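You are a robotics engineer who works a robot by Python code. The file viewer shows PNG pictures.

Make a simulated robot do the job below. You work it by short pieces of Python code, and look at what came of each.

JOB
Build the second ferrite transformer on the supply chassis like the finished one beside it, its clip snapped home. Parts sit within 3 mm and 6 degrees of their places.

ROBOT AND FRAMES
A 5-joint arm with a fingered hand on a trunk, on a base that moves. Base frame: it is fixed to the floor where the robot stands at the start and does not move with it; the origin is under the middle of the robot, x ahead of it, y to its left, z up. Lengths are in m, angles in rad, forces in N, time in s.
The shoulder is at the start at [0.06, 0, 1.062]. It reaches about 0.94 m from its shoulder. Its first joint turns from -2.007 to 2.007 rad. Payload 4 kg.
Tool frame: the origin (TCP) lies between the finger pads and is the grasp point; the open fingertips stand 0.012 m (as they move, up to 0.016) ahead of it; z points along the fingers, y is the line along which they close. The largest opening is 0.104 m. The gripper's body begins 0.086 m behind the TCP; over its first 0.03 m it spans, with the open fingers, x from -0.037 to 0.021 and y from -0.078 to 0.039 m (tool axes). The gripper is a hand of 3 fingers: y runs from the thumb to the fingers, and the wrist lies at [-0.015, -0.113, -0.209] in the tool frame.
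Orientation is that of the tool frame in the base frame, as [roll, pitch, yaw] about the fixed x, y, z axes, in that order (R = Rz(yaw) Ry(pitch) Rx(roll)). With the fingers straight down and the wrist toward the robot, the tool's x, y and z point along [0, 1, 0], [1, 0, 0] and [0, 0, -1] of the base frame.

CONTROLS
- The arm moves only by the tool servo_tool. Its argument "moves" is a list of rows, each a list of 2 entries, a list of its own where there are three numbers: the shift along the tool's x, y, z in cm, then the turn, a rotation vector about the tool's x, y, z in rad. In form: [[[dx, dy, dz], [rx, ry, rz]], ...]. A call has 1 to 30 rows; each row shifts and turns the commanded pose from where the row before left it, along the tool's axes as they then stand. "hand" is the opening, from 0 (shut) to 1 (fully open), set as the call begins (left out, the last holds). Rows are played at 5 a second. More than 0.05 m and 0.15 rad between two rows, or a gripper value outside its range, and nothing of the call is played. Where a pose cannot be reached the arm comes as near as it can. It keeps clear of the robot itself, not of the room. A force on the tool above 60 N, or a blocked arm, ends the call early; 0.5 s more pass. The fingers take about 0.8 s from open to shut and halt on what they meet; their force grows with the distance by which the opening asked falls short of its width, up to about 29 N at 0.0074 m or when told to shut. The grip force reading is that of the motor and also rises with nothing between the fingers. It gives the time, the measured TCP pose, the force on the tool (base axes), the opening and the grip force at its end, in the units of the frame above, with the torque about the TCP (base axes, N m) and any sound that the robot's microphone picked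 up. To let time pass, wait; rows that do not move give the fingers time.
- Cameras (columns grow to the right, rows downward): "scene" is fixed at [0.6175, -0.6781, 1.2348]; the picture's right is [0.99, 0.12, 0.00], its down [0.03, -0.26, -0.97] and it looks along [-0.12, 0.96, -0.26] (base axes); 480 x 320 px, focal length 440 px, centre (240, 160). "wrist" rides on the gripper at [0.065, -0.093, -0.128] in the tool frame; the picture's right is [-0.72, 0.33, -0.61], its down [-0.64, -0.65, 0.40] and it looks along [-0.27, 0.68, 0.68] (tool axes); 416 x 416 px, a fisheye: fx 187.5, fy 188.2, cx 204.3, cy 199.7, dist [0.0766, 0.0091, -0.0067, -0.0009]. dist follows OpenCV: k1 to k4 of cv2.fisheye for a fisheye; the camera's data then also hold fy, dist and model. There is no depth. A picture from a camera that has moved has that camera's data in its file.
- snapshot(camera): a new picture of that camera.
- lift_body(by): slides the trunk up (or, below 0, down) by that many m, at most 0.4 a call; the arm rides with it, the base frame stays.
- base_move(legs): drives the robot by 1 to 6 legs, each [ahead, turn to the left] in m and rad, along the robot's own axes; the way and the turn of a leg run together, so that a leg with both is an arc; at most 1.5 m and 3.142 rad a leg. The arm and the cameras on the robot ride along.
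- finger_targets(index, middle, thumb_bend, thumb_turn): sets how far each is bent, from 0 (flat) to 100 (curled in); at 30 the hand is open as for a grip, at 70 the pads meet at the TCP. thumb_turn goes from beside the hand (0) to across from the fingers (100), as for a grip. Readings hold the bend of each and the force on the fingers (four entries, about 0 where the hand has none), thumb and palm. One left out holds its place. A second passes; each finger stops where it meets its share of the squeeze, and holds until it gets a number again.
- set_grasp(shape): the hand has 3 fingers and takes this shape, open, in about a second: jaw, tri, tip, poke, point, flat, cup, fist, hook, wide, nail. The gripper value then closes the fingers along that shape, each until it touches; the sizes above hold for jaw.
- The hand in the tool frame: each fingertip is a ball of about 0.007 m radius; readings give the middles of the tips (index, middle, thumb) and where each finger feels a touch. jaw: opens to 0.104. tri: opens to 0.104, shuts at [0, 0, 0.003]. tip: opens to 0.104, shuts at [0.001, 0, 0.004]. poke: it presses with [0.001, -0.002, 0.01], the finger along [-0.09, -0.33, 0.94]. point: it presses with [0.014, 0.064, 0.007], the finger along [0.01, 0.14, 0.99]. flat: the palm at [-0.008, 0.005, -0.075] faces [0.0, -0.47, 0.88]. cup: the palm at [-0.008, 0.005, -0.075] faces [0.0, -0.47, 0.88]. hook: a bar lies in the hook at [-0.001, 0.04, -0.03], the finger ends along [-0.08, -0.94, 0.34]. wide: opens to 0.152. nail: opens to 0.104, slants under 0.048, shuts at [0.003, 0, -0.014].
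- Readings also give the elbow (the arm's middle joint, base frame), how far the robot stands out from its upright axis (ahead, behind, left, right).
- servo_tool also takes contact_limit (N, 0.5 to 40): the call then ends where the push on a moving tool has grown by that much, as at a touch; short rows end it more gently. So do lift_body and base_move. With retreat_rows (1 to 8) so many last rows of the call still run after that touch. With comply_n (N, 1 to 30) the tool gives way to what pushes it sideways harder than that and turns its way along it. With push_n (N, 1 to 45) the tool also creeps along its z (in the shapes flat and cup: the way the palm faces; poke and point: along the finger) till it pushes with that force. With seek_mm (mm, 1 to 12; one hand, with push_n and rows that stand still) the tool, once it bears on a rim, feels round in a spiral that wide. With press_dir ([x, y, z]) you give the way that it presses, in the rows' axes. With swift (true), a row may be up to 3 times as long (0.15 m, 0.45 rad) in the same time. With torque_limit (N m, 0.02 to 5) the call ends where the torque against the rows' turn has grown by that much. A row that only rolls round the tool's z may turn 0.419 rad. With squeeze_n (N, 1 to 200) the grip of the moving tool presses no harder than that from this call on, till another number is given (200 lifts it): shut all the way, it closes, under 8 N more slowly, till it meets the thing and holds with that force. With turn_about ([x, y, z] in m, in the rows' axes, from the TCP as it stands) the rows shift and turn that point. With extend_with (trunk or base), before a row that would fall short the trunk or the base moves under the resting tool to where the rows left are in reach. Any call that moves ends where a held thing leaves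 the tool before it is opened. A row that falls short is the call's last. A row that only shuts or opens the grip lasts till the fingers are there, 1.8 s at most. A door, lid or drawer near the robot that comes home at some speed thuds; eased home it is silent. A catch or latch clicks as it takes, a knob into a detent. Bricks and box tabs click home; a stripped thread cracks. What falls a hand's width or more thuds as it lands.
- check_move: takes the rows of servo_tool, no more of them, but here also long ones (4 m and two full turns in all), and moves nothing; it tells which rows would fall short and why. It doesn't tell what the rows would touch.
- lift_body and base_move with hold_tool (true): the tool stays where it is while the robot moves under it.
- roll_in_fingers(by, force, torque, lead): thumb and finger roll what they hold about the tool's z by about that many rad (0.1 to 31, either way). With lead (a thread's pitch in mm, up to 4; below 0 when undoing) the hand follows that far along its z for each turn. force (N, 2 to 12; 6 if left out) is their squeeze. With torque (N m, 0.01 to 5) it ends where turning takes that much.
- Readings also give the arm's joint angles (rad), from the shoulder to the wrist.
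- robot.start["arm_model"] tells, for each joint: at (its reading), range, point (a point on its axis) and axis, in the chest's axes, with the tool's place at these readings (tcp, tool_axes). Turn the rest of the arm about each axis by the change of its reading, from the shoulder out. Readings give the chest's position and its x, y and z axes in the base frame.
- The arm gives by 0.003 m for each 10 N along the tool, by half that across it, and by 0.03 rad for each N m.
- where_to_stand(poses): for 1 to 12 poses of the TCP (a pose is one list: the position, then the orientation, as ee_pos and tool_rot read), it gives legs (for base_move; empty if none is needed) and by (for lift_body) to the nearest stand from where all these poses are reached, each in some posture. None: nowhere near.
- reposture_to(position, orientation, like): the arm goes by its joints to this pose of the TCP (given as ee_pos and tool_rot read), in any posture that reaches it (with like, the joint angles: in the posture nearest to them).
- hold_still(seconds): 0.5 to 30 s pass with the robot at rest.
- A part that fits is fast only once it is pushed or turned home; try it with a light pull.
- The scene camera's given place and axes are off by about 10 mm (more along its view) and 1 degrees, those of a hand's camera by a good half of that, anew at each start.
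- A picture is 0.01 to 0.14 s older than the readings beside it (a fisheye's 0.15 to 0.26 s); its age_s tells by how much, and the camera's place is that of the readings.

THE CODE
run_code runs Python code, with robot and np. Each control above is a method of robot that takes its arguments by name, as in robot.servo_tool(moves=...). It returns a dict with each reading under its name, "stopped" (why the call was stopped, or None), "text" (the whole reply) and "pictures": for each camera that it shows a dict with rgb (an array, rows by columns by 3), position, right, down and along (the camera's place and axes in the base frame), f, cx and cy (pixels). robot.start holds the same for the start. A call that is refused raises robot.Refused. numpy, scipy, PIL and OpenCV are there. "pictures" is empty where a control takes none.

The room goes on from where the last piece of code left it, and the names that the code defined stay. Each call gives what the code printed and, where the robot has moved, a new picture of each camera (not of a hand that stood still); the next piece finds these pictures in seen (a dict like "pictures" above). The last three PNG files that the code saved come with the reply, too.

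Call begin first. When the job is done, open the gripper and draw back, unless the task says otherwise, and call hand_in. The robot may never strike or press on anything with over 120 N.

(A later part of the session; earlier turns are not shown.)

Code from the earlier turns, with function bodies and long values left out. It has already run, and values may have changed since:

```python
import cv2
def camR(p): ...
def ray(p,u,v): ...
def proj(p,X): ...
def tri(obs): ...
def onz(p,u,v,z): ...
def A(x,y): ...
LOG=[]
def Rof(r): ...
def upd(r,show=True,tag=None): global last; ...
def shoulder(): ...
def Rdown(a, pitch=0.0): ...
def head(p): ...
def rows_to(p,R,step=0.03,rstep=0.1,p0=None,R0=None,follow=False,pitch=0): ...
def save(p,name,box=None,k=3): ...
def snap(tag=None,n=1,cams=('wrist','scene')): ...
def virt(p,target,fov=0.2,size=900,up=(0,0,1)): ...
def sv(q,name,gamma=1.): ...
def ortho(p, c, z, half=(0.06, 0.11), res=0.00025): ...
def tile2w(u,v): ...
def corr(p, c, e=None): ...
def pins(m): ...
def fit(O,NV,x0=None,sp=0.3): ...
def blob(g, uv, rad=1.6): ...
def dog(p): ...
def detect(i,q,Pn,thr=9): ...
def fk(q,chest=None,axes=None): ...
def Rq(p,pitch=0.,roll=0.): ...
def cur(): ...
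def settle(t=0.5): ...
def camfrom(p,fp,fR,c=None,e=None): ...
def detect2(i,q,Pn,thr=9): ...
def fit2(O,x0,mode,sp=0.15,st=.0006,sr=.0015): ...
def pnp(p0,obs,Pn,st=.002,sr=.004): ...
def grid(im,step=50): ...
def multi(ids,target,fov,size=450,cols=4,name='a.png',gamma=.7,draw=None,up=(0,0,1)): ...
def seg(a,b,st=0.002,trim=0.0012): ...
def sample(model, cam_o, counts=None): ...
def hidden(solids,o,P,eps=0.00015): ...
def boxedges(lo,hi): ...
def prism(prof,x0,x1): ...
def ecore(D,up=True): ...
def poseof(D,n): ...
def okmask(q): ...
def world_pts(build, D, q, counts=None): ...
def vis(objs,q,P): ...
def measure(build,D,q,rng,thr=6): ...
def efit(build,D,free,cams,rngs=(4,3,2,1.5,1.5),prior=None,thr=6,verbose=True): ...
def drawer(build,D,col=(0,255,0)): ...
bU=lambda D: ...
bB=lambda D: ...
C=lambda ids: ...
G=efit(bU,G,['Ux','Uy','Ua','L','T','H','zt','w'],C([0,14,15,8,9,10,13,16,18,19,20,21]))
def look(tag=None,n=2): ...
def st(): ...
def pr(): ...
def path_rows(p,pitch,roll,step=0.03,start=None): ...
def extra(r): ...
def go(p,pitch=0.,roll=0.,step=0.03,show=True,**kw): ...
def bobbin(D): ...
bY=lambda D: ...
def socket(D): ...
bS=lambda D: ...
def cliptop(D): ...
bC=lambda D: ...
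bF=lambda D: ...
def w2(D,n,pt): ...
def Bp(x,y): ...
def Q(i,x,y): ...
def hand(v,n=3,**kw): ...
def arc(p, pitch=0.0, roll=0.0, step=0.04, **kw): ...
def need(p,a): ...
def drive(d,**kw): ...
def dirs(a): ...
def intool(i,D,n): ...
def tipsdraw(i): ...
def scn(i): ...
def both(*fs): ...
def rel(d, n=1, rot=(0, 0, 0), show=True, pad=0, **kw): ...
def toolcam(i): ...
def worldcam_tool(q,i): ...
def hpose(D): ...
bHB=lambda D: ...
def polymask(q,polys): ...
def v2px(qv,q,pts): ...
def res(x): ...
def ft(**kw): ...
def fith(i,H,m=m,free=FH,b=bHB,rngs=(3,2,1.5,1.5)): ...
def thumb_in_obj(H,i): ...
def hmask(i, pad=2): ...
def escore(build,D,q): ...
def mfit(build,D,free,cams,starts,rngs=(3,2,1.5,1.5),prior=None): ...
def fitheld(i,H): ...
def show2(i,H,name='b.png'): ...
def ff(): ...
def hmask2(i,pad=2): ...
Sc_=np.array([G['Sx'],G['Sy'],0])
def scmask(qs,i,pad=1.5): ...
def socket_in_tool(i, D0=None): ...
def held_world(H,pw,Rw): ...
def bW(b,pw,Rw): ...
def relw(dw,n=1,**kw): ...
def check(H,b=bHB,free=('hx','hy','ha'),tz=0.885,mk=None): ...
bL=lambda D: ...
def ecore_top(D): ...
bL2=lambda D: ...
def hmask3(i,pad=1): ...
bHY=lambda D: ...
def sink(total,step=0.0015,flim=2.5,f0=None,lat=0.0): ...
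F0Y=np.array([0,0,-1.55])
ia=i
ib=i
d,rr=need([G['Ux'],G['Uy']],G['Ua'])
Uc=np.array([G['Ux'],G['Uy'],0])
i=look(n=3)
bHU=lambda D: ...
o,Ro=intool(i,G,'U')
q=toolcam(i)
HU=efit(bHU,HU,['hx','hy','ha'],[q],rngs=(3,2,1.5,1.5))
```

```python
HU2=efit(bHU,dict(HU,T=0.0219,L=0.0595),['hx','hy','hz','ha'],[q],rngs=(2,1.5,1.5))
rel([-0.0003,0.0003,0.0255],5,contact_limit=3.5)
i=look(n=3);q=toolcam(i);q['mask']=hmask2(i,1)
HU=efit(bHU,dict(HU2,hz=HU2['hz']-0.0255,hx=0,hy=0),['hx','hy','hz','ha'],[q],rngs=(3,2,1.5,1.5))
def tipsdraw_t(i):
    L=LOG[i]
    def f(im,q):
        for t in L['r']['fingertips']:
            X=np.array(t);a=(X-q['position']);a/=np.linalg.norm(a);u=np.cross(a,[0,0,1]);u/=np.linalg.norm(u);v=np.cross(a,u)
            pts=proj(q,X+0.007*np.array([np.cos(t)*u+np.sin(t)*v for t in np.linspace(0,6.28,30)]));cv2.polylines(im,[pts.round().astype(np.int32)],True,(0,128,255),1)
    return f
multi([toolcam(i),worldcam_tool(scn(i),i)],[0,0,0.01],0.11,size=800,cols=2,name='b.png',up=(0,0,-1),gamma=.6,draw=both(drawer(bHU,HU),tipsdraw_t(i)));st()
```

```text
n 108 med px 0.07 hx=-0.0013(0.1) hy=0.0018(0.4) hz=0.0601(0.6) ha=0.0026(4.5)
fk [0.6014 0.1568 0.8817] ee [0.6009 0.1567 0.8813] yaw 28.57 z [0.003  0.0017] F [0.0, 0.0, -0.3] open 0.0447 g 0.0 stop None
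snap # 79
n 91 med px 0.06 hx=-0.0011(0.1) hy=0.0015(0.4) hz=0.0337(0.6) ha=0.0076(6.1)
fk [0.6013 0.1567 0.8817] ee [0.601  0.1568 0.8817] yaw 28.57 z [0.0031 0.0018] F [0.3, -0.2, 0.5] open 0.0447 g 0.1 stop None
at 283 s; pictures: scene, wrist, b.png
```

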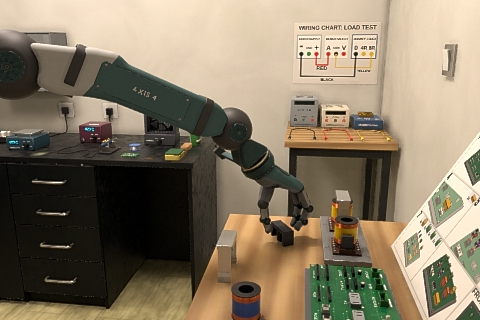

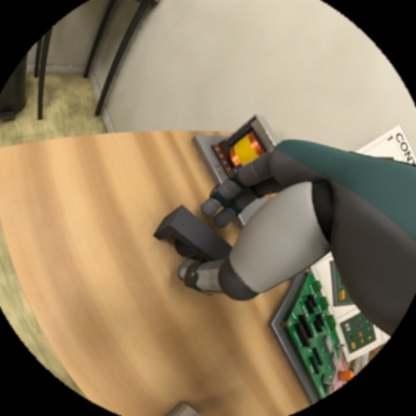

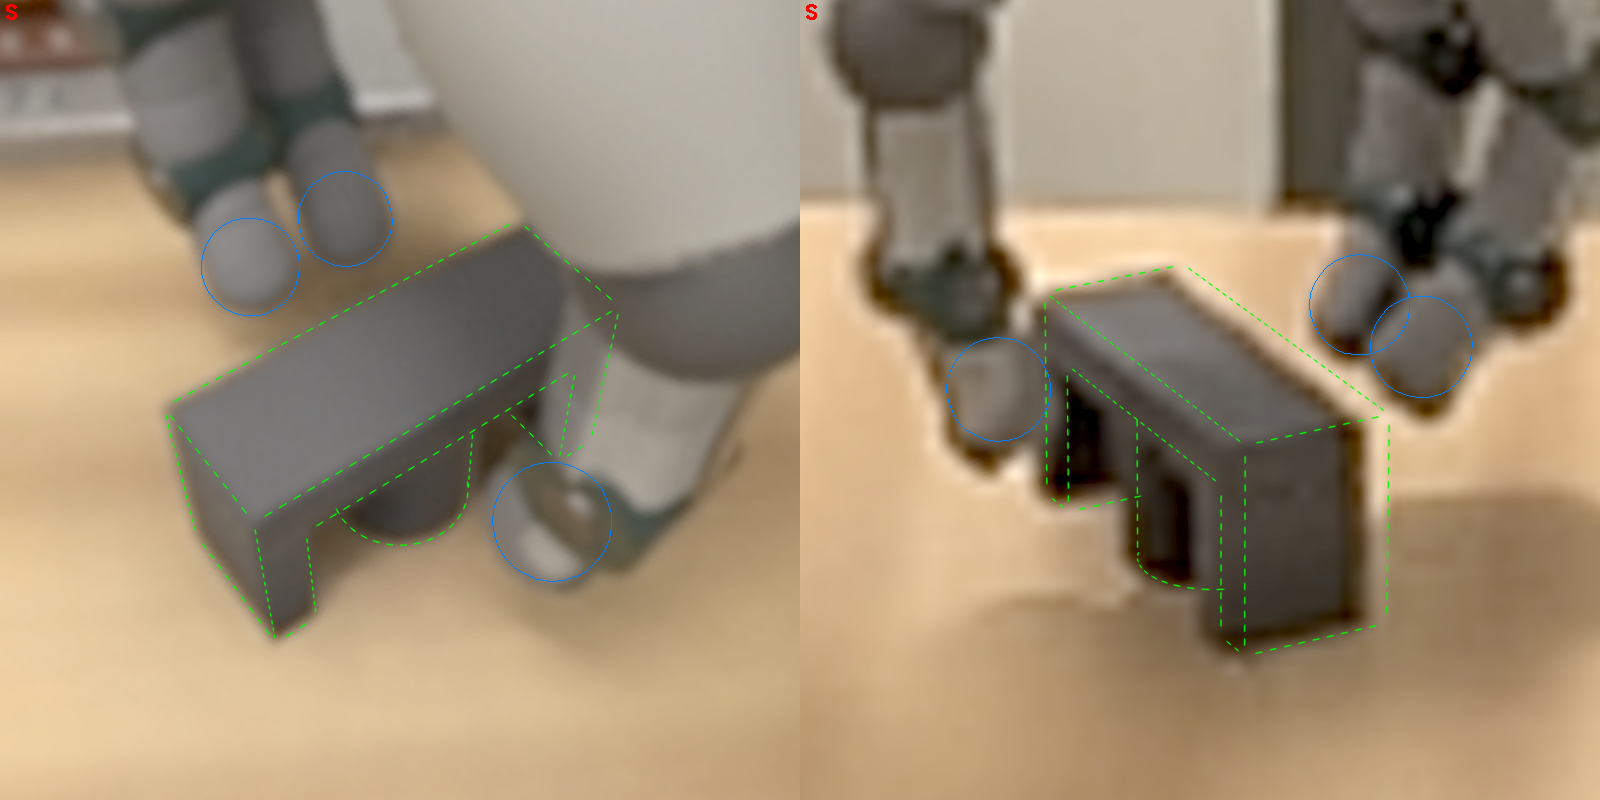

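```python
rel([0,0,0.0013],1,pad=1)
hand(0.10,n=6,squeeze_n=16);settle(1);ff()
rel([0,0,-0.006],2);settle(1.5);ff();settle(1.5);ff()
i=look(n=3);q=toolcam(i);q['mask']=hmask2(i,1)
HU=efit(bHU,dict(HU,hz=0.0315,hx=-0.001,hy=0.0005),['hx','hy','hz','ha','hrx','hry'],[q],rngs=(3,2,1.5,1.5),prior=dict(hz=0.001))
multi([toolcam(i),worldcam_tool(scn(i),i)],[0,0,0.01],0.11,size=800,cols=2,name='b.png',up=(0,0,-1),gamma=.6,draw=both(drawer(bHU,HU),tipsdraw_t(i)));st()
```

```text
fk [0.6015 0.1558 0.8796] ee [0.6009 0.1554 0.8807] yaw 28.60 z [0.0028 0.0003] F [-0.1, 0.0, 0.3] open 0.0447 g 0.0 stop None
  >> mean force: [0.1, -0.06, 0.02]
  >> touch: [[0.0068, 0.0105, 0.0024], [-0.0113, 0.0104, 0.0046], [-0.0005, -0.0118, 0.0022]]
open 0.0189 g 16.1 tips [[0.0052, 0.0145, 0.0031], [-0.0107, 0.0144, 0.0044], [0.0003, -0.0172, 0.0021]] bend [64.0, 64.0, 62.0, 100.0] ff [8.2, 5.0, 0.0, 0.1, 13.1, 0.1] F [0.3, 0.0, 0.7]
  open 0.0189 g 15.7 tips [[0.0052, 0.0145, 0.0031], [-0.0107, 0.0144, 0.0044], [0.0003, -0.0172, 0.0021]] ff [8.1, 5.0, 0.0, 0.1, 13.1, 0.0] touch [[0.0057, 0.0105, 0.0033], [-0.0116, 0.0097, 0.0039], [0.0002, -0.0121, 0.0019]] F [-0.23, -0.2, -0.06]
  >> touch: [[0.0064, 0.011, 0.0025], [-0.0118, 0.0104, 0.0044], [0.0005, -0.0119, 0.0036]]
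fk [0.6021 0.1564 0.8851] ee [0.6014 0.1563 0.8856] yaw 28.51 z [0.0021 0.0013] F [-0.5, -0.4, -1.6] open 0.0188 g 15.9 stop None
  open 0.0186 g 16.0 tips [[0.0052, 0.0145, 0.0031], [-0.0107, 0.0144, 0.0044], [-0.0004, -0.0178, 0.0031]] ff [8.3, 5.3, 0.0, 0.0, 13.6, 0.0] touch [[0.0061, 0.0123, 0.0021], [-0.0112, 0.0097, 0.004], [-0.0004, -0.0107, 0.0024]] F [-0.11, 0.33, -0.96]
  open 0.0186 g 16.2 tips [[0.0052, 0.0145, 0.0031], [-0.0107, 0.0144, 0.0044], [-0.0004, -0.0178, 0.0031]] ff [8.3, 5.4, 0.0, 0.1, 13.5, 0.0] touch [[0.0059, 0.0103, 0.0035], [-0.0111, 0.0106, 0.0046], [-0.0003, -0.011, 0.0023]] F [0.0, 0.07, -1.21]
snap # 80
n 73 med px 0.06 hx=0.0001(0.2) hy=0.0008(0.4) hz=0.0326(0.7) ha=-0.0099(7.8) hrx=0.0089(6.8) hry=-0.0052(8.5)
fk [0.6021 0.1563 0.8851] ee [0.6014 0.1563 0.8855] yaw 28.51 z [0.0021 0.0013] F [0.3, -0.4, -1.5] open 0.0186 g 16.2 stop None
at 291 s; pictures: scene, wrist, b.png
```

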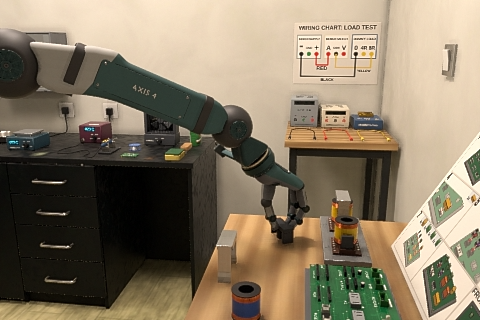

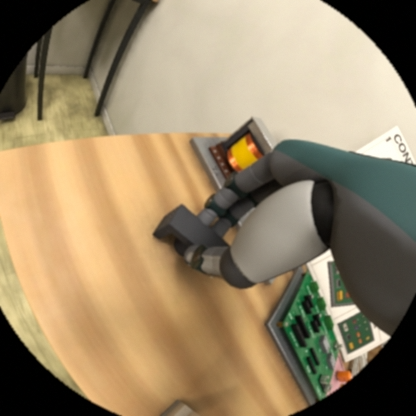

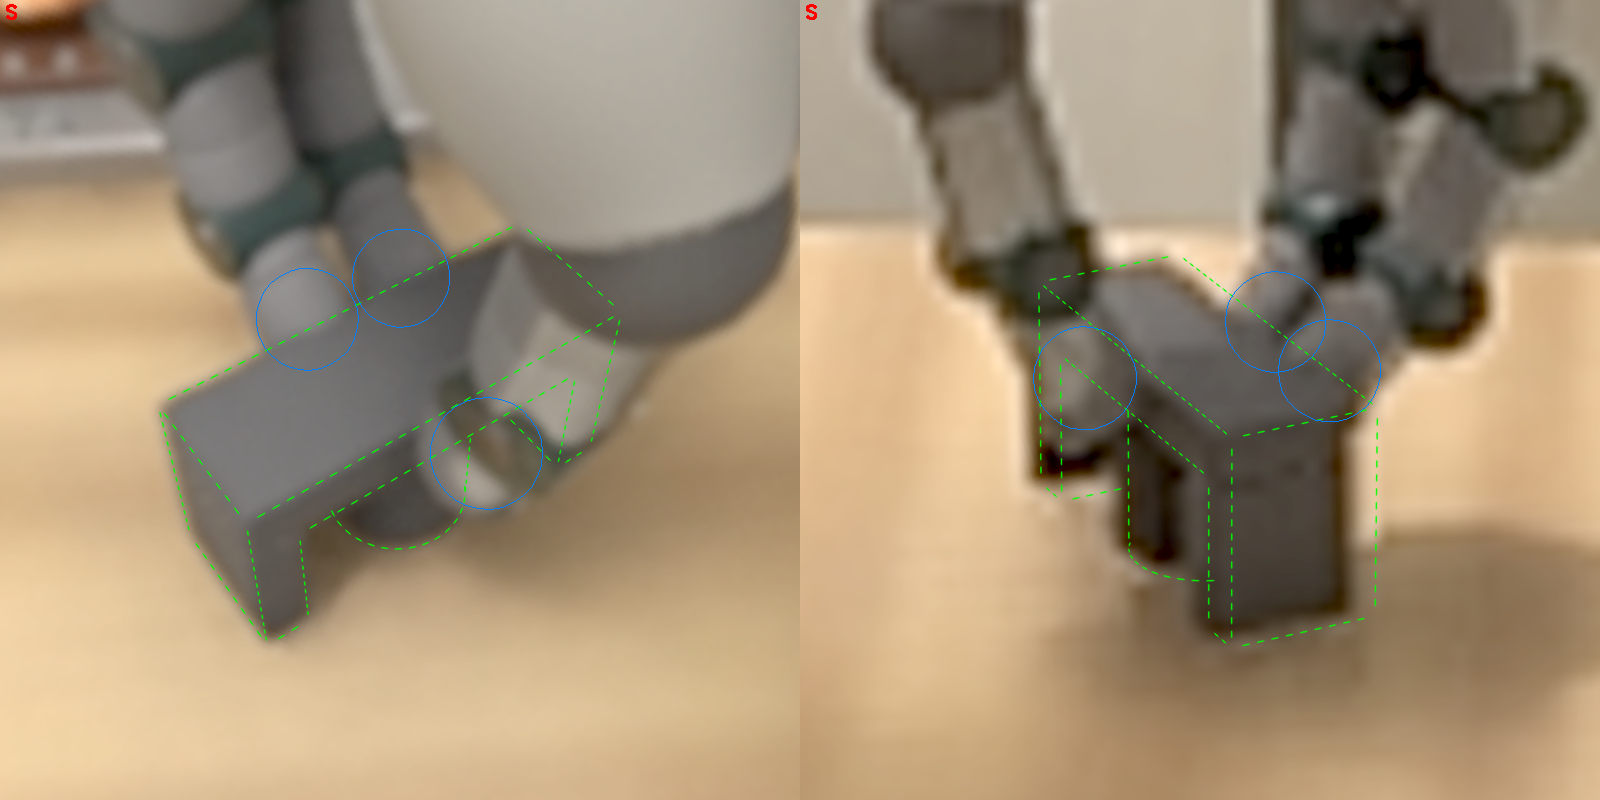

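```python
HU=efit(bHU,dict(HU,hz=0.031,hrx=0,hry=0),['hx','hy','ha'],[q],rngs=(2,1.5,1.5))
p,R=cur();go([p[0],p[1],0.985],step=0.015)
arc([0.55,-0.14,0.985],step=0.03);ff()
d,rr=need(Sc_,G['Sa']-HU['ha']);print(d,rr)
drive(d);ff();print(head(Sc_),G['Sa']-HU['ha'])
```

```text
n 69 med px 0.07 hx=0.0003(0.1) hy=-0.0004(0.2) ha=-0.0125(7.8)
  >> touch: [[0.0062, 0.0113, 0.0034], [-0.0108, 0.0103, 0.0039], [-0.0005, -0.0111, 0.0031]]
fk [0.6015 0.1569 0.9867] ee [0.6023 0.1563 0.9864] yaw 28.57 z [0.003  0.0017] F [-0.3, 0.1, -2.0] open 0.0181 g 15.9 stop None
  >> touch: [[0.0069, 0.0104, 0.0044], [-0.0112, 0.0107, 0.0038], [-0.0018, -0.0106, 0.0033]]
fk [ 0.5509 -0.1408  0.9851] ee [ 0.55   -0.1402  0.9847] yaw 5.99 z [-0.0005  0.    ] F [0.0, -0.2, -1.1] open 0.0168 g 16.2 stop None
  open 0.0168 g 16.2 tips [[0.0065, 0.0152, 0.0042], [-0.0107, 0.0144, 0.0044], [-0.0006, -0.0178, 0.0031]] ff [7.5, 6.2, 0.0, 0.0, 13.8, 0.0] touch [[0.0069, 0.0104, 0.0044], [-0.0112, 0.0107, 0.0038], [-0.0018, -0.0106, 0.0033]] F None
0.3281692790451336 0.6946306432418495
  >> touch: [[0.0072, 0.0112, 0.0045], [-0.011, 0.0101, 0.0037], [-0.0002, -0.0113, 0.0039]]
chest [0.0107, 0.0334, 1.0624] heading 74.370995610484 [0.0084, 0.0332, 1.3] None
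fk [0.637  0.1669 0.9855] ee [0.6374 0.1671 0.9846] yaw 5.67 z [-0.0024  0.    ] F [0.0, 0.0, -0.9] open 0.0172 g 16.4 stop None
  open 0.0172 g 16.4 tips [[0.0065, 0.0152, 0.0042], [-0.0107, 0.0144, 0.0044], [0.0, -0.0157, 0.0013]] ff [8.3, 5.5, 0.0, 0.1, 13.7, 0.1] touch [[0.0072, 0.0112, 0.0045], [-0.011, 0.0101, 0.0037], [-0.0002, -0.0113, 0.0039]] F None
0.003767249846255434 -0.004016244778494915
at 298 s; pictures: scene, wrist
```

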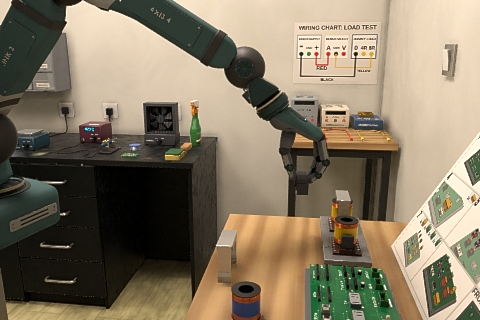

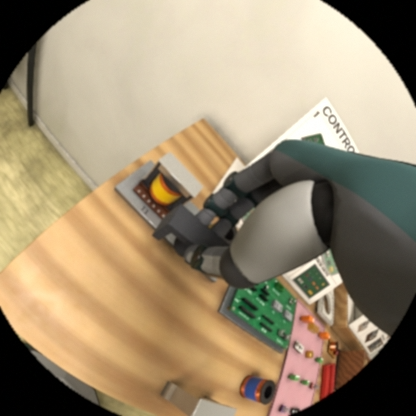

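```python
go([0.60,0.09,0.93],step=0.02)
i=look(n=3);ff();q=toolcam(i);q['mask']=hmask2(i,1)
HU1=efit(bHU,HU,['hx','hy','ha'],[q],rngs=(2,1.5,1.5))
HU2=efit(bHU,HU,['hx','hy','ha','hrx','hry'],[q],rngs=(2,1.5,1.5))
multi([toolcam(i),worldcam_tool(scn(i),i)],[0,0,0.01],0.10,size=800,cols=2,name='b.png',up=(0,0,-1),gamma=.6,draw=both(drawer(bHU,HU2)));st()
```

```text
>> touch: [[0.0066, 0.0113, 0.0039], [-0.0107, 0.0093, 0.0038], [-0.0002, -0.0112, 0.0033]]
fk [0.5999 0.0902 0.9302] ee [0.5992 0.0906 0.93  ] yaw -1.51 z [ 0.0036 -0.0012] F [0.0, -0.8, -1.8] open 0.0172 g 16.2 stop None
snap # 81
  open 0.0172 g 15.6 tips [[0.0065, 0.0152, 0.0042], [-0.0107, 0.0144, 0.0044], [0.0, -0.0157, 0.0013]] ff [8.2, 5.5, 0.1, 0.1, 13.7, 0.0] touch [[0.0069, 0.0109, 0.0041], [-0.0111, 0.01, 0.0039], [-0.0011, -0.0107, 0.0033]] F [0.12, -0.39, -1.26]
n 77 med px 0.11 hx=0.0001(0.1) hy=-0.0004(0.1) ha=-0.0082(5.2)
n 79 med px 0.06 hx=-0.0000(0.1) hy=-0.0005(0.2) ha=-0.0099(5.0) hrx=-0.0122(6.1) hry=0.0076(7.8)
fk [0.5995 0.0903 0.9299] ee [0.5994 0.0903 0.9303] yaw -1.47 z [ 0.0014 -0.0018] F [0.0, 0.2, -1.3] open 0.0172 g 15.6 stop None
at 300 s; pictures: scene, wrist, b.png
```

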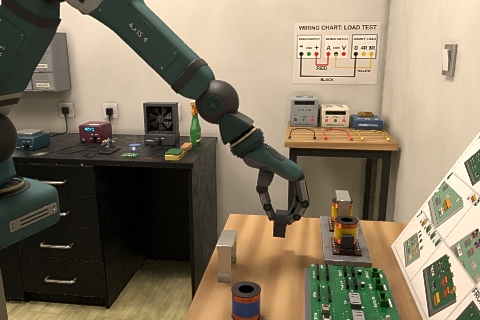

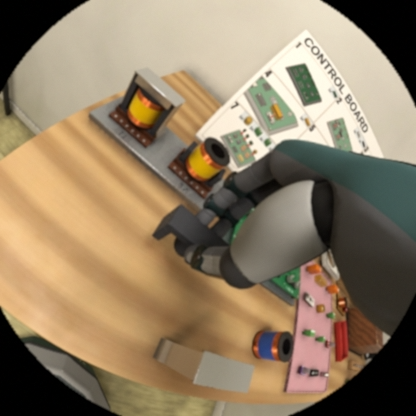

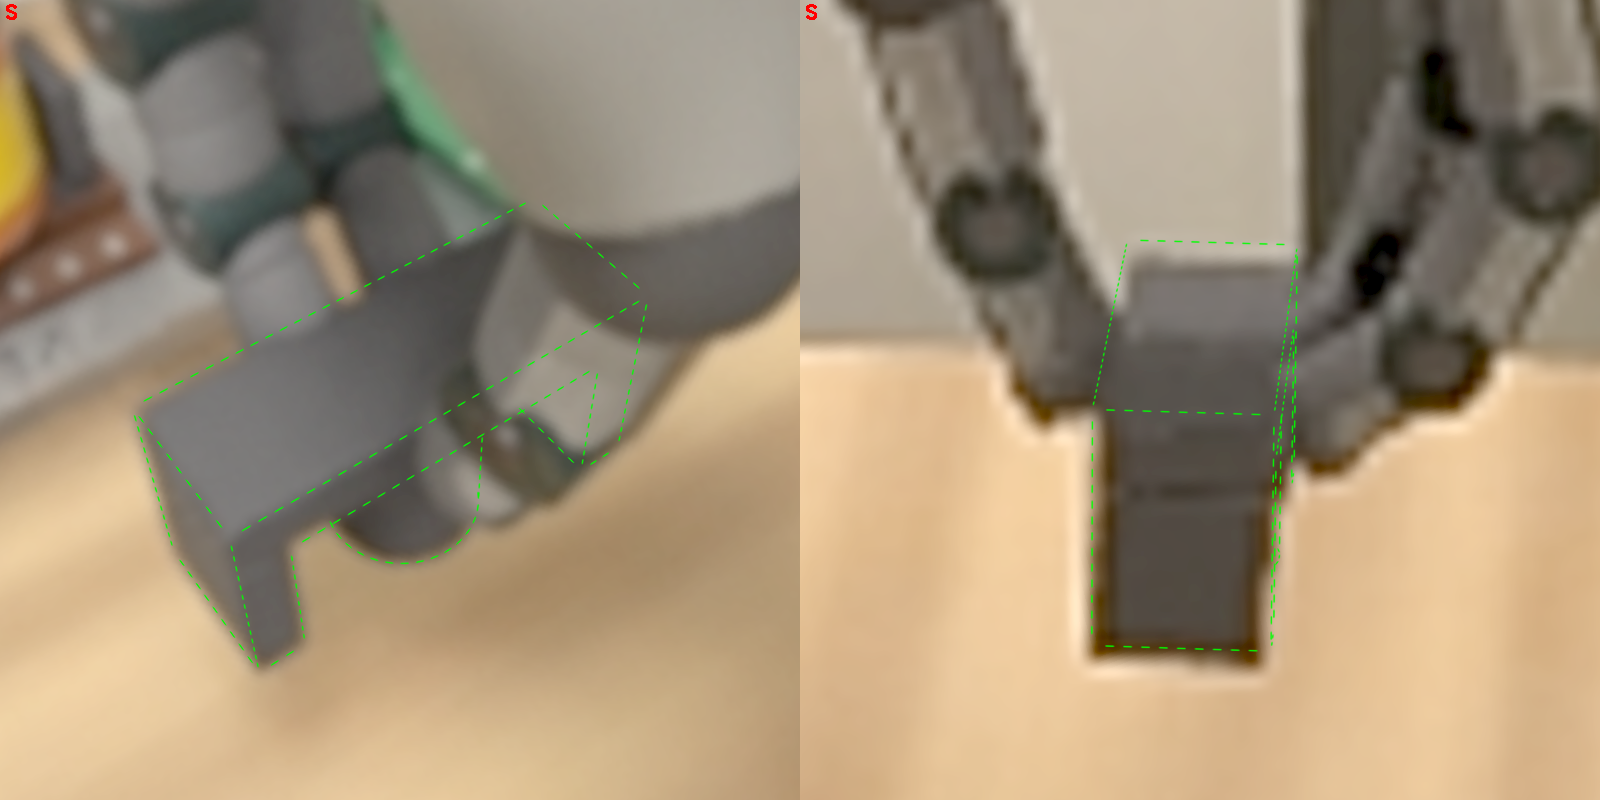

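```python
HU=dict(HU1,ha=-0.009)
go([0.62,0.10,0.975],step=0.02)
d,rr=need(Sc_,G['Sa']-HU['ha']);print(d,rr)
drive(d);print(head(Sc_),G['Sa']-HU['ha'])
go([0.7221,0.109,0.975],step=0.02)
go([0.7221,0.109,0.956],step=0.007,contact_limit=3)
G.update(Y2x=0.7218,Y2y=0.1091,Y2z=0.8743)
bY2=lambda D:[(bobbin(D),*poseof(D,'Y2'))]
def check(H,b=bHB,free=('hx','hy','ha'),tz=0.885,mk=None,ref=bY2,fov=0.12):
    i=look(n=3);ff();pw,Rw=socket_in_tool(i)
    q=toolcam(i);q['mask']=(mk or hmask2)(i,1)
    H1=efit(b,H,list(free),[q],rngs=(1.5,1.5,1.5)) if free else H
    c,e=held_world(H1,pw,Rw);print('tool',pw,'held',c,e,'error mm',((c-Sc_)[:2]*1000).round(1),'yaw err',round(e[2]-G['Sa'],4))
    multi([LOG[i]['cam2'],scn(i)],[0.7223,0.112,tz],fov,size=800,cols=2,name='a.png',gamma=.6,draw=both(drawer(bW(b,pw,Rw),H1),drawer(ref,G,(0,255,255))))
    return H1,c,e
HU1,c,e=check(HU,bHU,(),tz=0.92)
```

```text
>> touch: [[0.0045, 0.0107, 0.0045], [-0.0096, 0.0101, 0.0027], [-0.0005, -0.0117, 0.0026]]
fk [0.6194 0.0988 0.9735] ee [0.6197 0.0988 0.9743] yaw -0.88 z [0.0015 0.0018] F [-0.5, 0.1, -1.2] open 0.0181 g 15.9 stop None
0.007911433590489281 0.69327394702996
  >> touch: [[0.0051, 0.0108, 0.0043], [-0.0106, 0.0096, 0.0036], [-0.0001, -0.0122, 0.0033]]
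chest [0.0129, 0.042, 1.0615] heading 74.370995610484 [0.0137, 0.0419, 1.298] None
fk [0.6222 0.1073 0.9734] ee [0.6213 0.105  0.9723] yaw -0.88 z [0.0018 0.0027] F [0.9, -0.7, -0.7] open 0.0181 g 15.8 stop None
-0.008626802154396433 -0.0075000000000000015
  >> touch: [[0.0053, 0.0111, 0.0045], [-0.0104, 0.0095, 0.0031], [-0.0003, -0.0122, 0.0026]]
fk [0.7226 0.1081 0.976 ] ee [0.7209 0.1087 0.9758] yaw -0.78 z [-0.0003  0.0042] F [-0.7, -0.3, -1.1] open 0.0182 g 15.9 stop None
  >> touch: [[0.0057, 0.0113, 0.0047], [-0.0109, 0.0118, 0.0038], [-0.0014, -0.0108, 0.0021]]
fk [0.7213 0.1076 0.9544] ee [0.7199 0.109  0.9562] yaw -0.14 z [-0.0004 -0.0042] F [0.1, -0.1, -1.3] open 0.0173 g 15.5 stop None
snap # 82
  open 0.0173 g 16.0 tips [[0.0057, 0.0157, 0.0039], [-0.0118, 0.015, 0.0036], [-0.001, -0.0162, 0.0021]] ff [8.1, 5.4, 0.1, 0.1, 13.5, 0.0] touch [[0.0056, 0.0104, 0.0042], [-0.0112, 0.0108, 0.0041], [-0.0009, -0.0109, 0.0024]] F [-0.1, -0.36, -1.26]
pins 12 [0, 1, 2, 3, 4, 5, 12, 13, 14, 15, 16, 17] corr [-1.   0.8 -1.1 -0.6  0.4  2. ]
tool [0.7206 0.1086 0.9532] held [0.7202 0.1086 0.9222] [-0.0036  0.0009 -0.011 ] error mm [-2.1 -0.2] yaw err 0.0055
at 305 s; pictures: scene, wrist, a.png
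```

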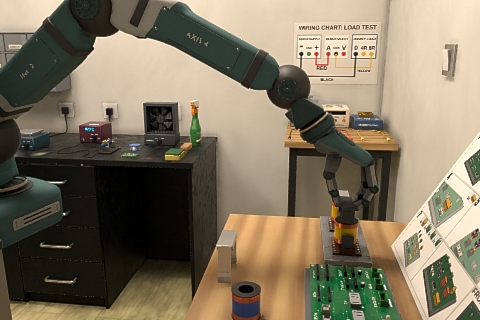

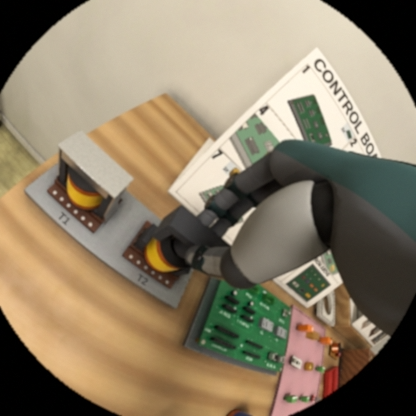

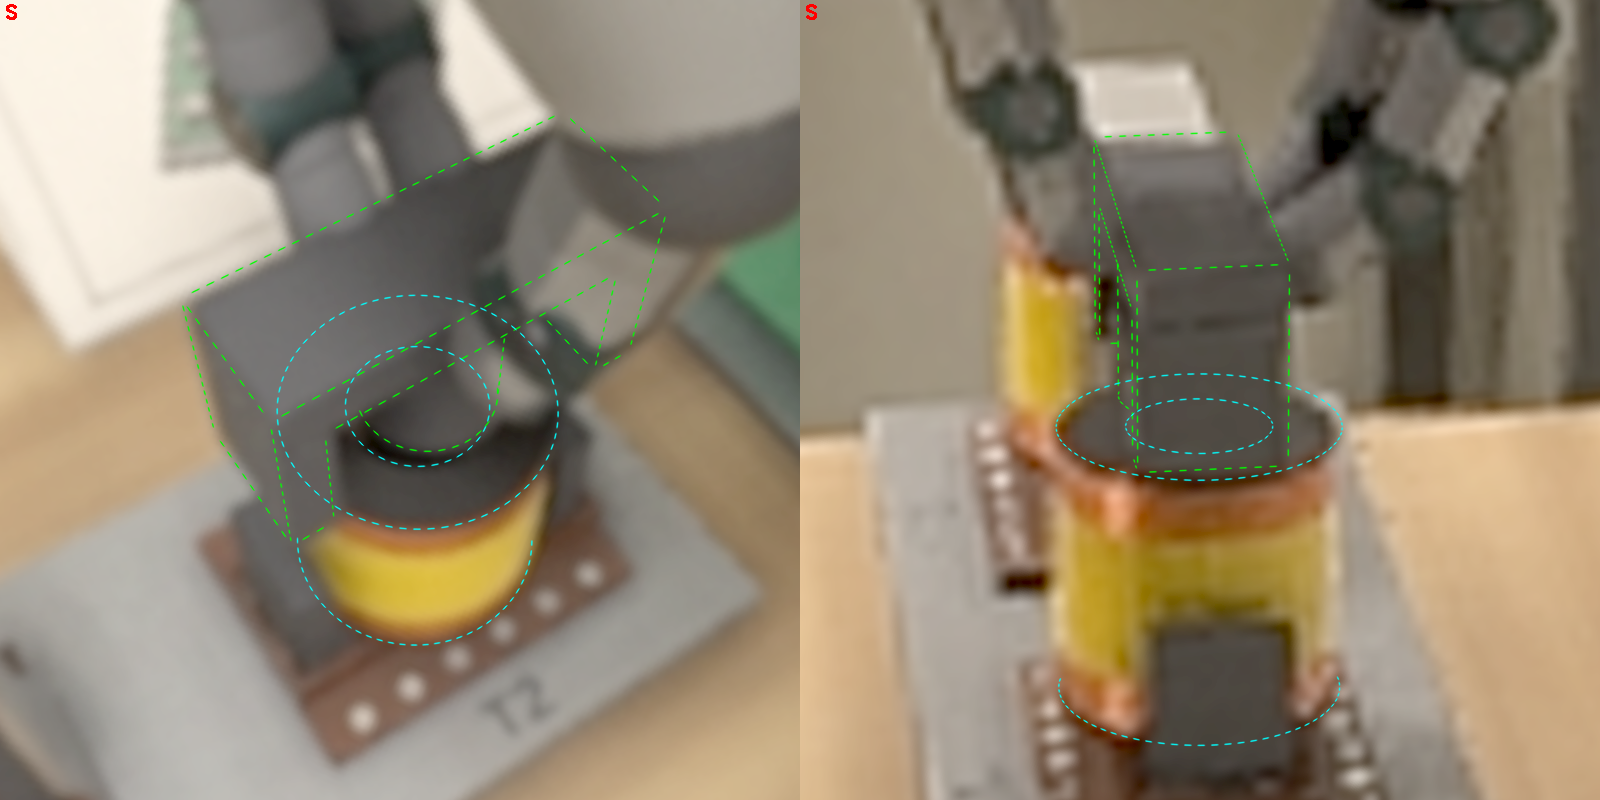

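```python
relw([0.0014,0.0004,-0.002],1,pad=2)
HU1,c,e=check(HU,bHU,('hx','hy'),tz=0.92)
```

```text
>> mean force: [-0.04, 0.07, -1.35]
  >> touch: [[0.0061, 0.0109, 0.0047], [-0.0115, 0.0112, 0.0041], [-0.0009, -0.0109, 0.0036]]
fk [0.7237 0.1091 0.9528] ee [0.722  0.1096 0.9523] yaw -0.12 z [-0.0004 -0.003 ] F [0.8, 0.1, -1.6] open 0.0173 g 16.1 stop None
snap # 83
  open 0.0173 g 16.1 tips [[0.0057, 0.0157, 0.0039], [-0.0118, 0.015, 0.0036], [-0.001, -0.0162, 0.0021]] ff [8.1, 5.3, 0.0, 0.0, 13.4, 0.0] touch [[0.0059, 0.0111, 0.0041], [-0.0113, 0.0102, 0.0042], [-0.0011, -0.0108, 0.0026]] F [0.16, 0.41, -1.24]
pins 12 [0, 1, 2, 3, 4, 5, 12, 13, 14, 15, 16, 17] corr [-0.8 -0.3 -0.8 -0.2  0.4  0.6]
n 67 med px 0.13 hx=-0.0002(0.1) hy=-0.0011(0.1)
tool [0.723  0.1088 0.9519] held [0.7219 0.1086 0.9209] [-0.0031  0.0008 -0.0104] error mm [-0.4 -0.2] yaw err 0.0061
at 306 s; pictures: scene, wrist, a.png
```

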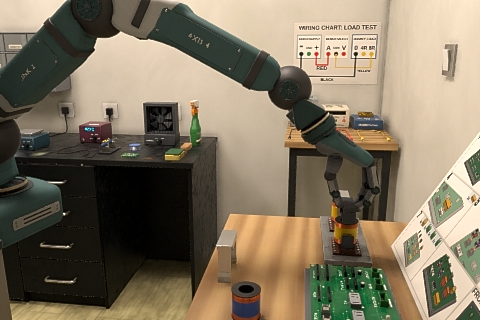

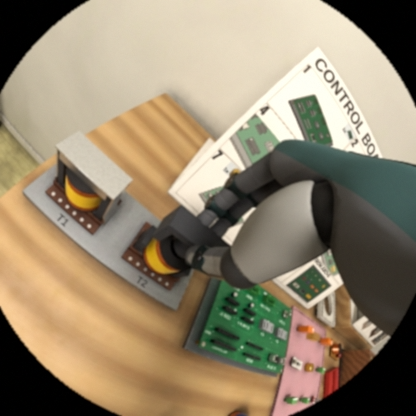

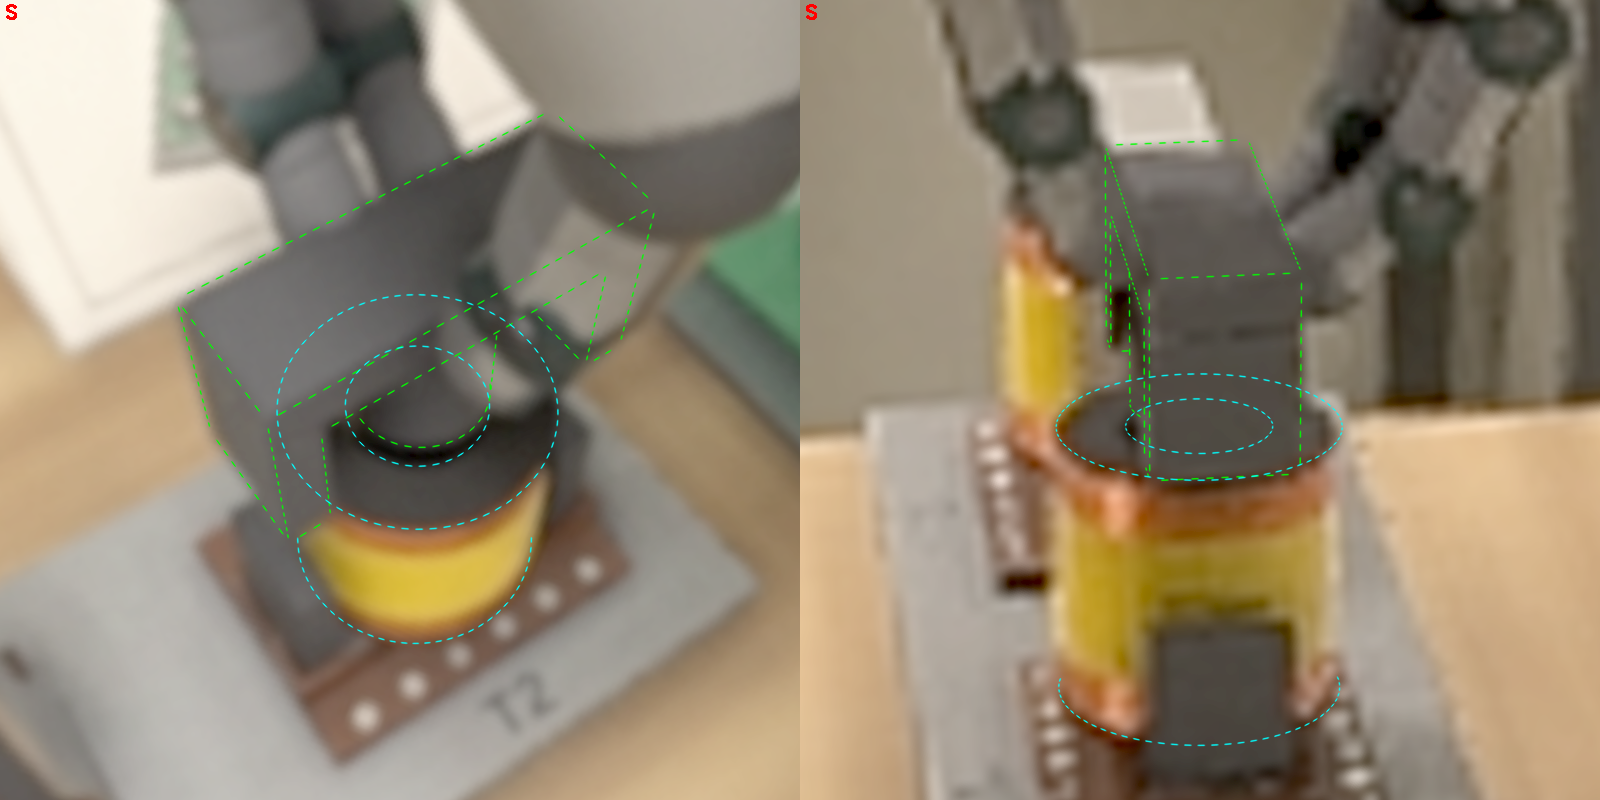

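```python
F0U=np.array([0,0,-1.25])
relw([-0.0003,0.0002,-0.001],1,pad=2)
df=sink(0.0105,f0=F0U)
```

```text
>> mean force: [0.12, -0.21, -1.38]
  >> touch: [[0.0059, 0.0108, 0.0047], [-0.0109, 0.0098, 0.0043], [0.0004, -0.0115, 0.0031]]
fk [0.724  0.1077 0.9523] ee [0.7218 0.1082 0.9518] yaw -0.23 z [ 0.0005 -0.003 ] F [-0.4, 0.7, -1.0] open 0.0175 g 15.9 stop None
1.5 [0.7239 0.1092 0.9504] dF [0.2 0.  0.1] M [-0.02, -0.04, 0.01]  
3.0 [0.7233 0.1091 0.9475] dF [ 0.2  0.  -0.1] M [0.03, 0.01, -0.03]  
4.5 [0.7235 0.1091 0.9464] dF [-0.   0.2  0.2] M [-0.01, -0.01, 0.03]  
6.0 [0.7245 0.1091 0.9468] dF [0.1 0.1 0.4] M [0.01, 0.0, -0.03]  
7.5 [0.7236 0.1091 0.9432] dF [-0.1 -0.4  0.1] M [-0.01, -0.01, 0.01]  
9.0 [0.7243 0.1091 0.943 ] dF [-0.3  0.4 -0.2] M [0.0, -0.03, 0.01]  
10.5 [0.7244 0.1091 0.9419] dF [-0.5  0.2 -0.1] M [0.0, -0.01, 0.0]
at 313 s; pictures: scene, wrist
```

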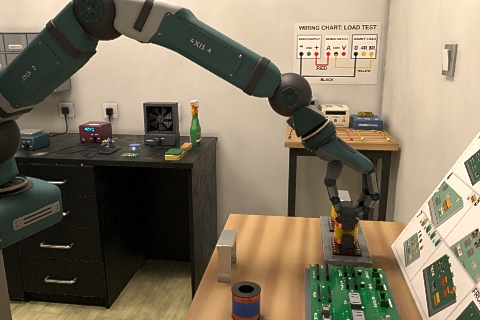

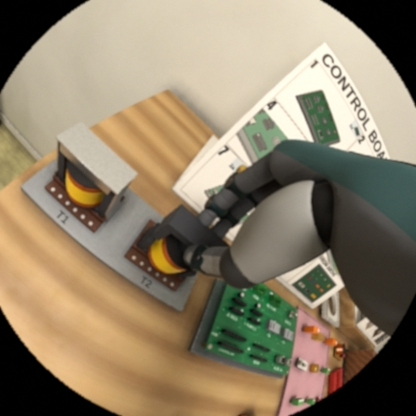

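```python
df=sink(0.017,step=0.0015,f0=F0U,flim=2.2)
HU1,c,e=check(HU1,bHU,('hx','hy'),tz=0.91)
```

```text
1.5 [0.7248 0.1091 0.9408] dF [-0.3 -0.3 -0.1] M [0.01, 0.04, -0.01]  
3.0 [0.7234 0.1091 0.9383] dF [-0.2  0.2  0.1] M [0.02, 0.0, -0.06]  
4.5 [0.7238 0.1091 0.936 ] dF [ 0.2  0.1 -0.2] M [0.05, 0.01, 0.01]  
6.0 [0.7241 0.1091 0.9355] dF [ 0.2  0.  -0.1] M [0.01, 0.02, -0.02]  
7.5 [0.7241 0.1091 0.9331] dF [ 0.1  0.2 -0. ] M [-0.02, 0.02, 0.0]  
9.0 [0.7235 0.1091 0.9327] dF [-0.1  0.2 -0.1] M [0.03, 0.0, -0.02]  
10.5 [0.7235 0.1091 0.9314] dF [ 0.2 -0.1 -0.4] M [0.02, 0.01, 0.0]  
12.0 [0.7237 0.109  0.931 ] dF [-0.   0.2  2.4] M [0.01, 0.01, 0.0]  
snap # 84
  open 0.0178 g 16.1 tips [[0.0066, 0.0142, 0.004], [-0.0114, 0.0147, 0.0042], [0.0003, -0.0173, 0.0021]] ff [9.4, 6.1, 0.1, 0.0, 15.1, 0.0] touch [[0.0072, 0.0093, 0.0042], [-0.0104, 0.0112, 0.0052], [-0.0001, -0.0117, 0.0027]] F [0.22, -0.21, 1.54]
pins 12 [0, 1, 2, 3, 4, 5, 12, 13, 14, 15, 16, 17] corr [-0.8  0.1 -1.5  0.3  0.4  1. ]
n 61 med px 0.15 hx=0.0003(0.1) hy=-0.0015(0.2)
tool [0.7229 0.1092 0.9293] held [0.7214 0.1094 0.8983] [-0.0026 -0.0003 -0.01  ] error mm [-0.9  0.6] yaw err 0.0065
at 321 s; pictures: scene, wrist, a.png
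```

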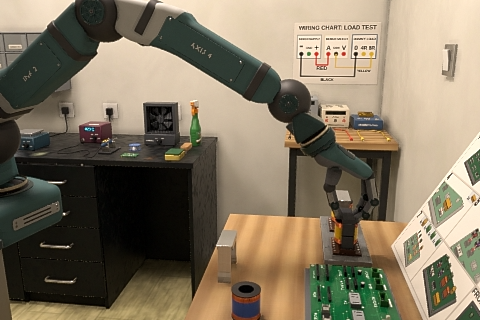

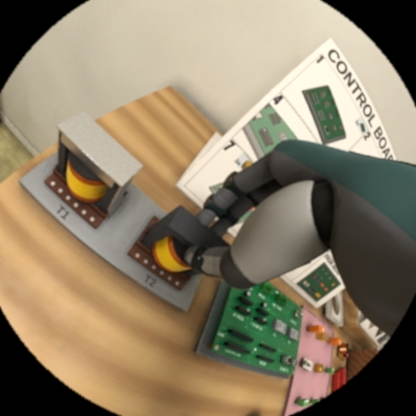

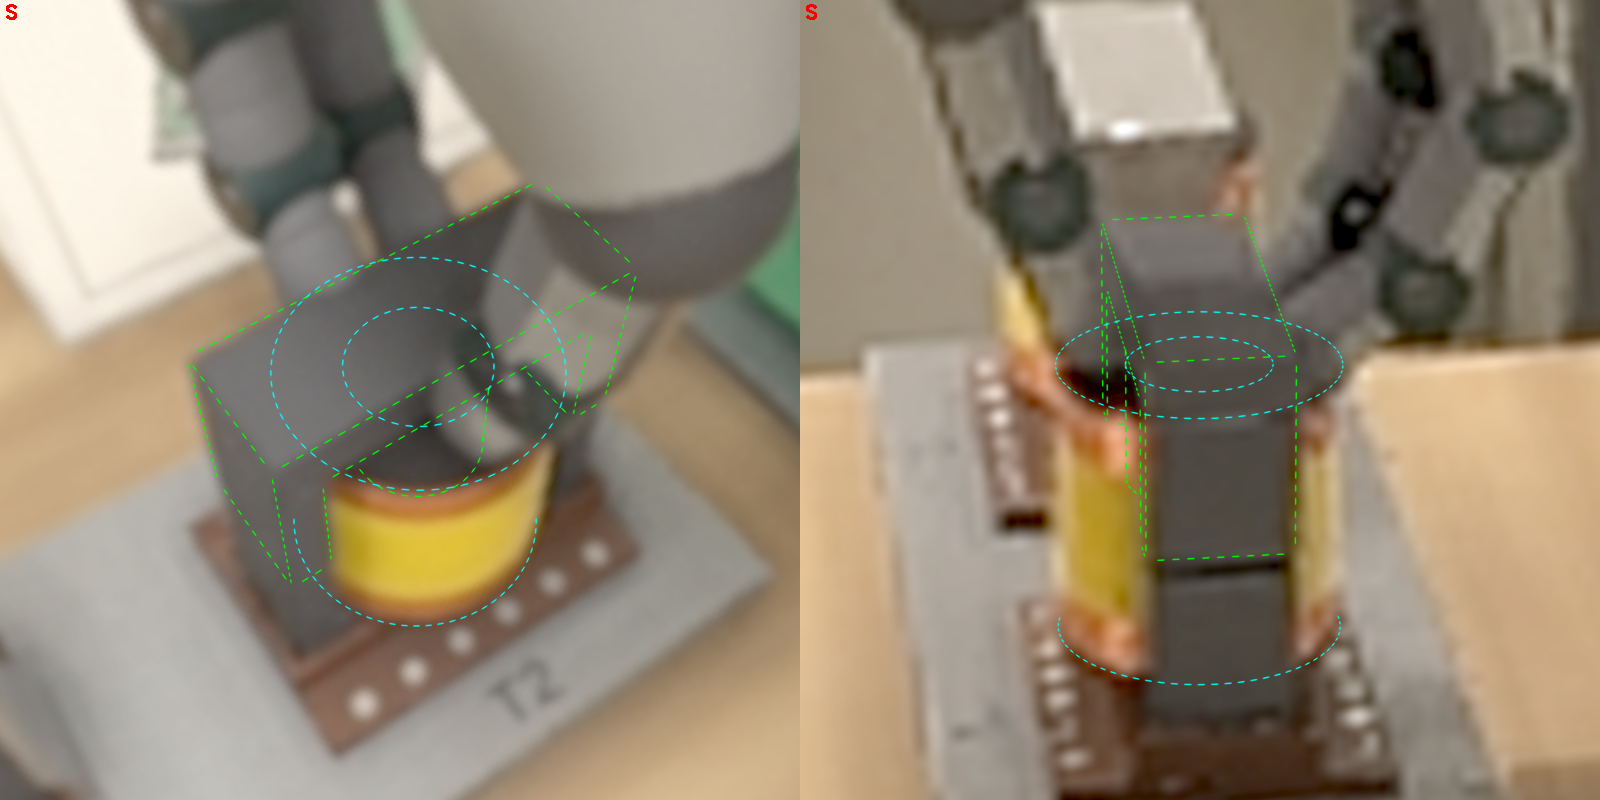

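```python
relw([0,0,0.0005],1,pad=2)
hand(0.24,3);hand(0.40,3)
rel([0,0,-0.04],4,contact_limit=4)
ids=[]
for p,pt in [([0.70,0.06,0.98],0.0),([0.715,0.06,0.97],0.35),([0.72,0.06,1.0],-0.25)]:
    go(p,pt);i=look(n=3);socket_in_tool(i);ids.append(i)
def ecore_back(D):
    E,So=ecore(D,False);Hh=D['H']
    return [e for e in E if e[0]=='s' and min(e[1][2],e[2][2])>Hh-1e-6],So
bU2=lambda D:[(ecore_back(D),*poseof(D,'V'))]
GV=efit(bU2,dict(G,H=0.031,Vx=0.722,Vy=0.109,Vz=0.896,Va=-0.0165),['Vx','Vy','Vz','Va'],[LOG[j]['cam2'] for j in ids],rngs=(2,1.5,1.5),thr=4)
multi([LOG[j]['cam2'] for j in ids]+[scn(ids[-1])],[0.7223,0.1088,0.90],0.11,size=700,cols=2,name='a.png',gamma=.6,draw=drawer(bU2,GV));
```

```text
>> mean force: [0.21, -0.48, 2.1]
  >> touch: [[0.007, 0.011, 0.004], [-0.0092, 0.0114, 0.0048], [0.0006, -0.0134, 0.0043]]
fk [0.7237 0.109  0.9309] ee [0.7224 0.1095 0.9316] yaw -0.12 z [ 0.0008 -0.0029] F [0.0, -0.1, 2.8] open 0.0177 g 16.2 stop None
  >> mean force: [-0.2, 0.06, 1.77]
  >> touch: [[0.0111, 0.0183, 0.0113], [-0.0074, 0.0165, 0.012], -]
open 0.0242 g 0.2 tips [[0.0071, 0.0184, 0.0033], [-0.0106, 0.019, 0.004], [0.0005, -0.0189, 0.0031]] bend [62.0, 61.0, 61.0, 100.0] ff [0.6, 0.4, 0.0, 0.1, 0.2, 0.0] F [-0.6, 0.0, 1.4]
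  >> mean force: [-0.41, -0.13, 0.27]
open 0.0425 g 0.0 tips [[0.0058, 0.0276, 0.0038], [-0.0111, 0.0276, 0.0037], [-0.0004, -0.029, 0.0029]] bend [54.0, 54.0, 54.0, 100.0] ff [0.0, 0.1, 0.0, 0.0, 0.1, 0.0] F [-0.1, 0.6, 0.1]
fk [0.7245 0.1077 0.9704] ee [0.7248 0.1085 0.9704] yaw -0.23 z [ 0.0006 -0.003 ] F [0.2, -0.1, 0.0] open 0.0425 g 0.0 stop None
fk [0.6999 0.0639 0.9801] ee [0.6992 0.0644 0.9807] yaw -4.38 z [0.0036 0.0016] F [-0.5, 0.7, 0.0] open 0.0425 g 0.0 stop None
snap # 85
pins 12 [0, 1, 2, 3, 4, 5, 12, 13, 14, 15, 16, 17] corr [-1.3  0.6 -1.2  0.3  0.7  1. ]
fk [0.7134 0.0593 0.9693] ee [0.7126 0.0598 0.97  ] yaw -4.43 z [ 0.3405 -0.0281] F [-0.1, -0.1, -0.4] open 0.0425 g 0.1 stop None
snap # 86
pins 10 [0, 1, 2, 3, 4, 5, 14, 15, 16, 17] corr [-0.3  0.6 -1.   0.1  0.2  0.9]
fk [0.7211 0.0599 0.9996] ee [0.72   0.0601 0.9993] yaw -4.27 z [-0.2499  0.0175] F [0.6, -0.8, -0.7] open 0.0425 g 0.0 stop None
snap # 87
pins 12 [0, 1, 2, 3, 4, 5, 12, 13, 14, 15, 16, 17] corr [-0.7 -0.2 -1.8 -0.2  0.4  0.6]
n 212 med px 0.05 Vx=0.7216(0.1) Vy=0.1095(0.1) Vz=0.8959(0.1) Va=-0.0031(2.7)
at 331 s; pictures: scene, wrist, a.png
```

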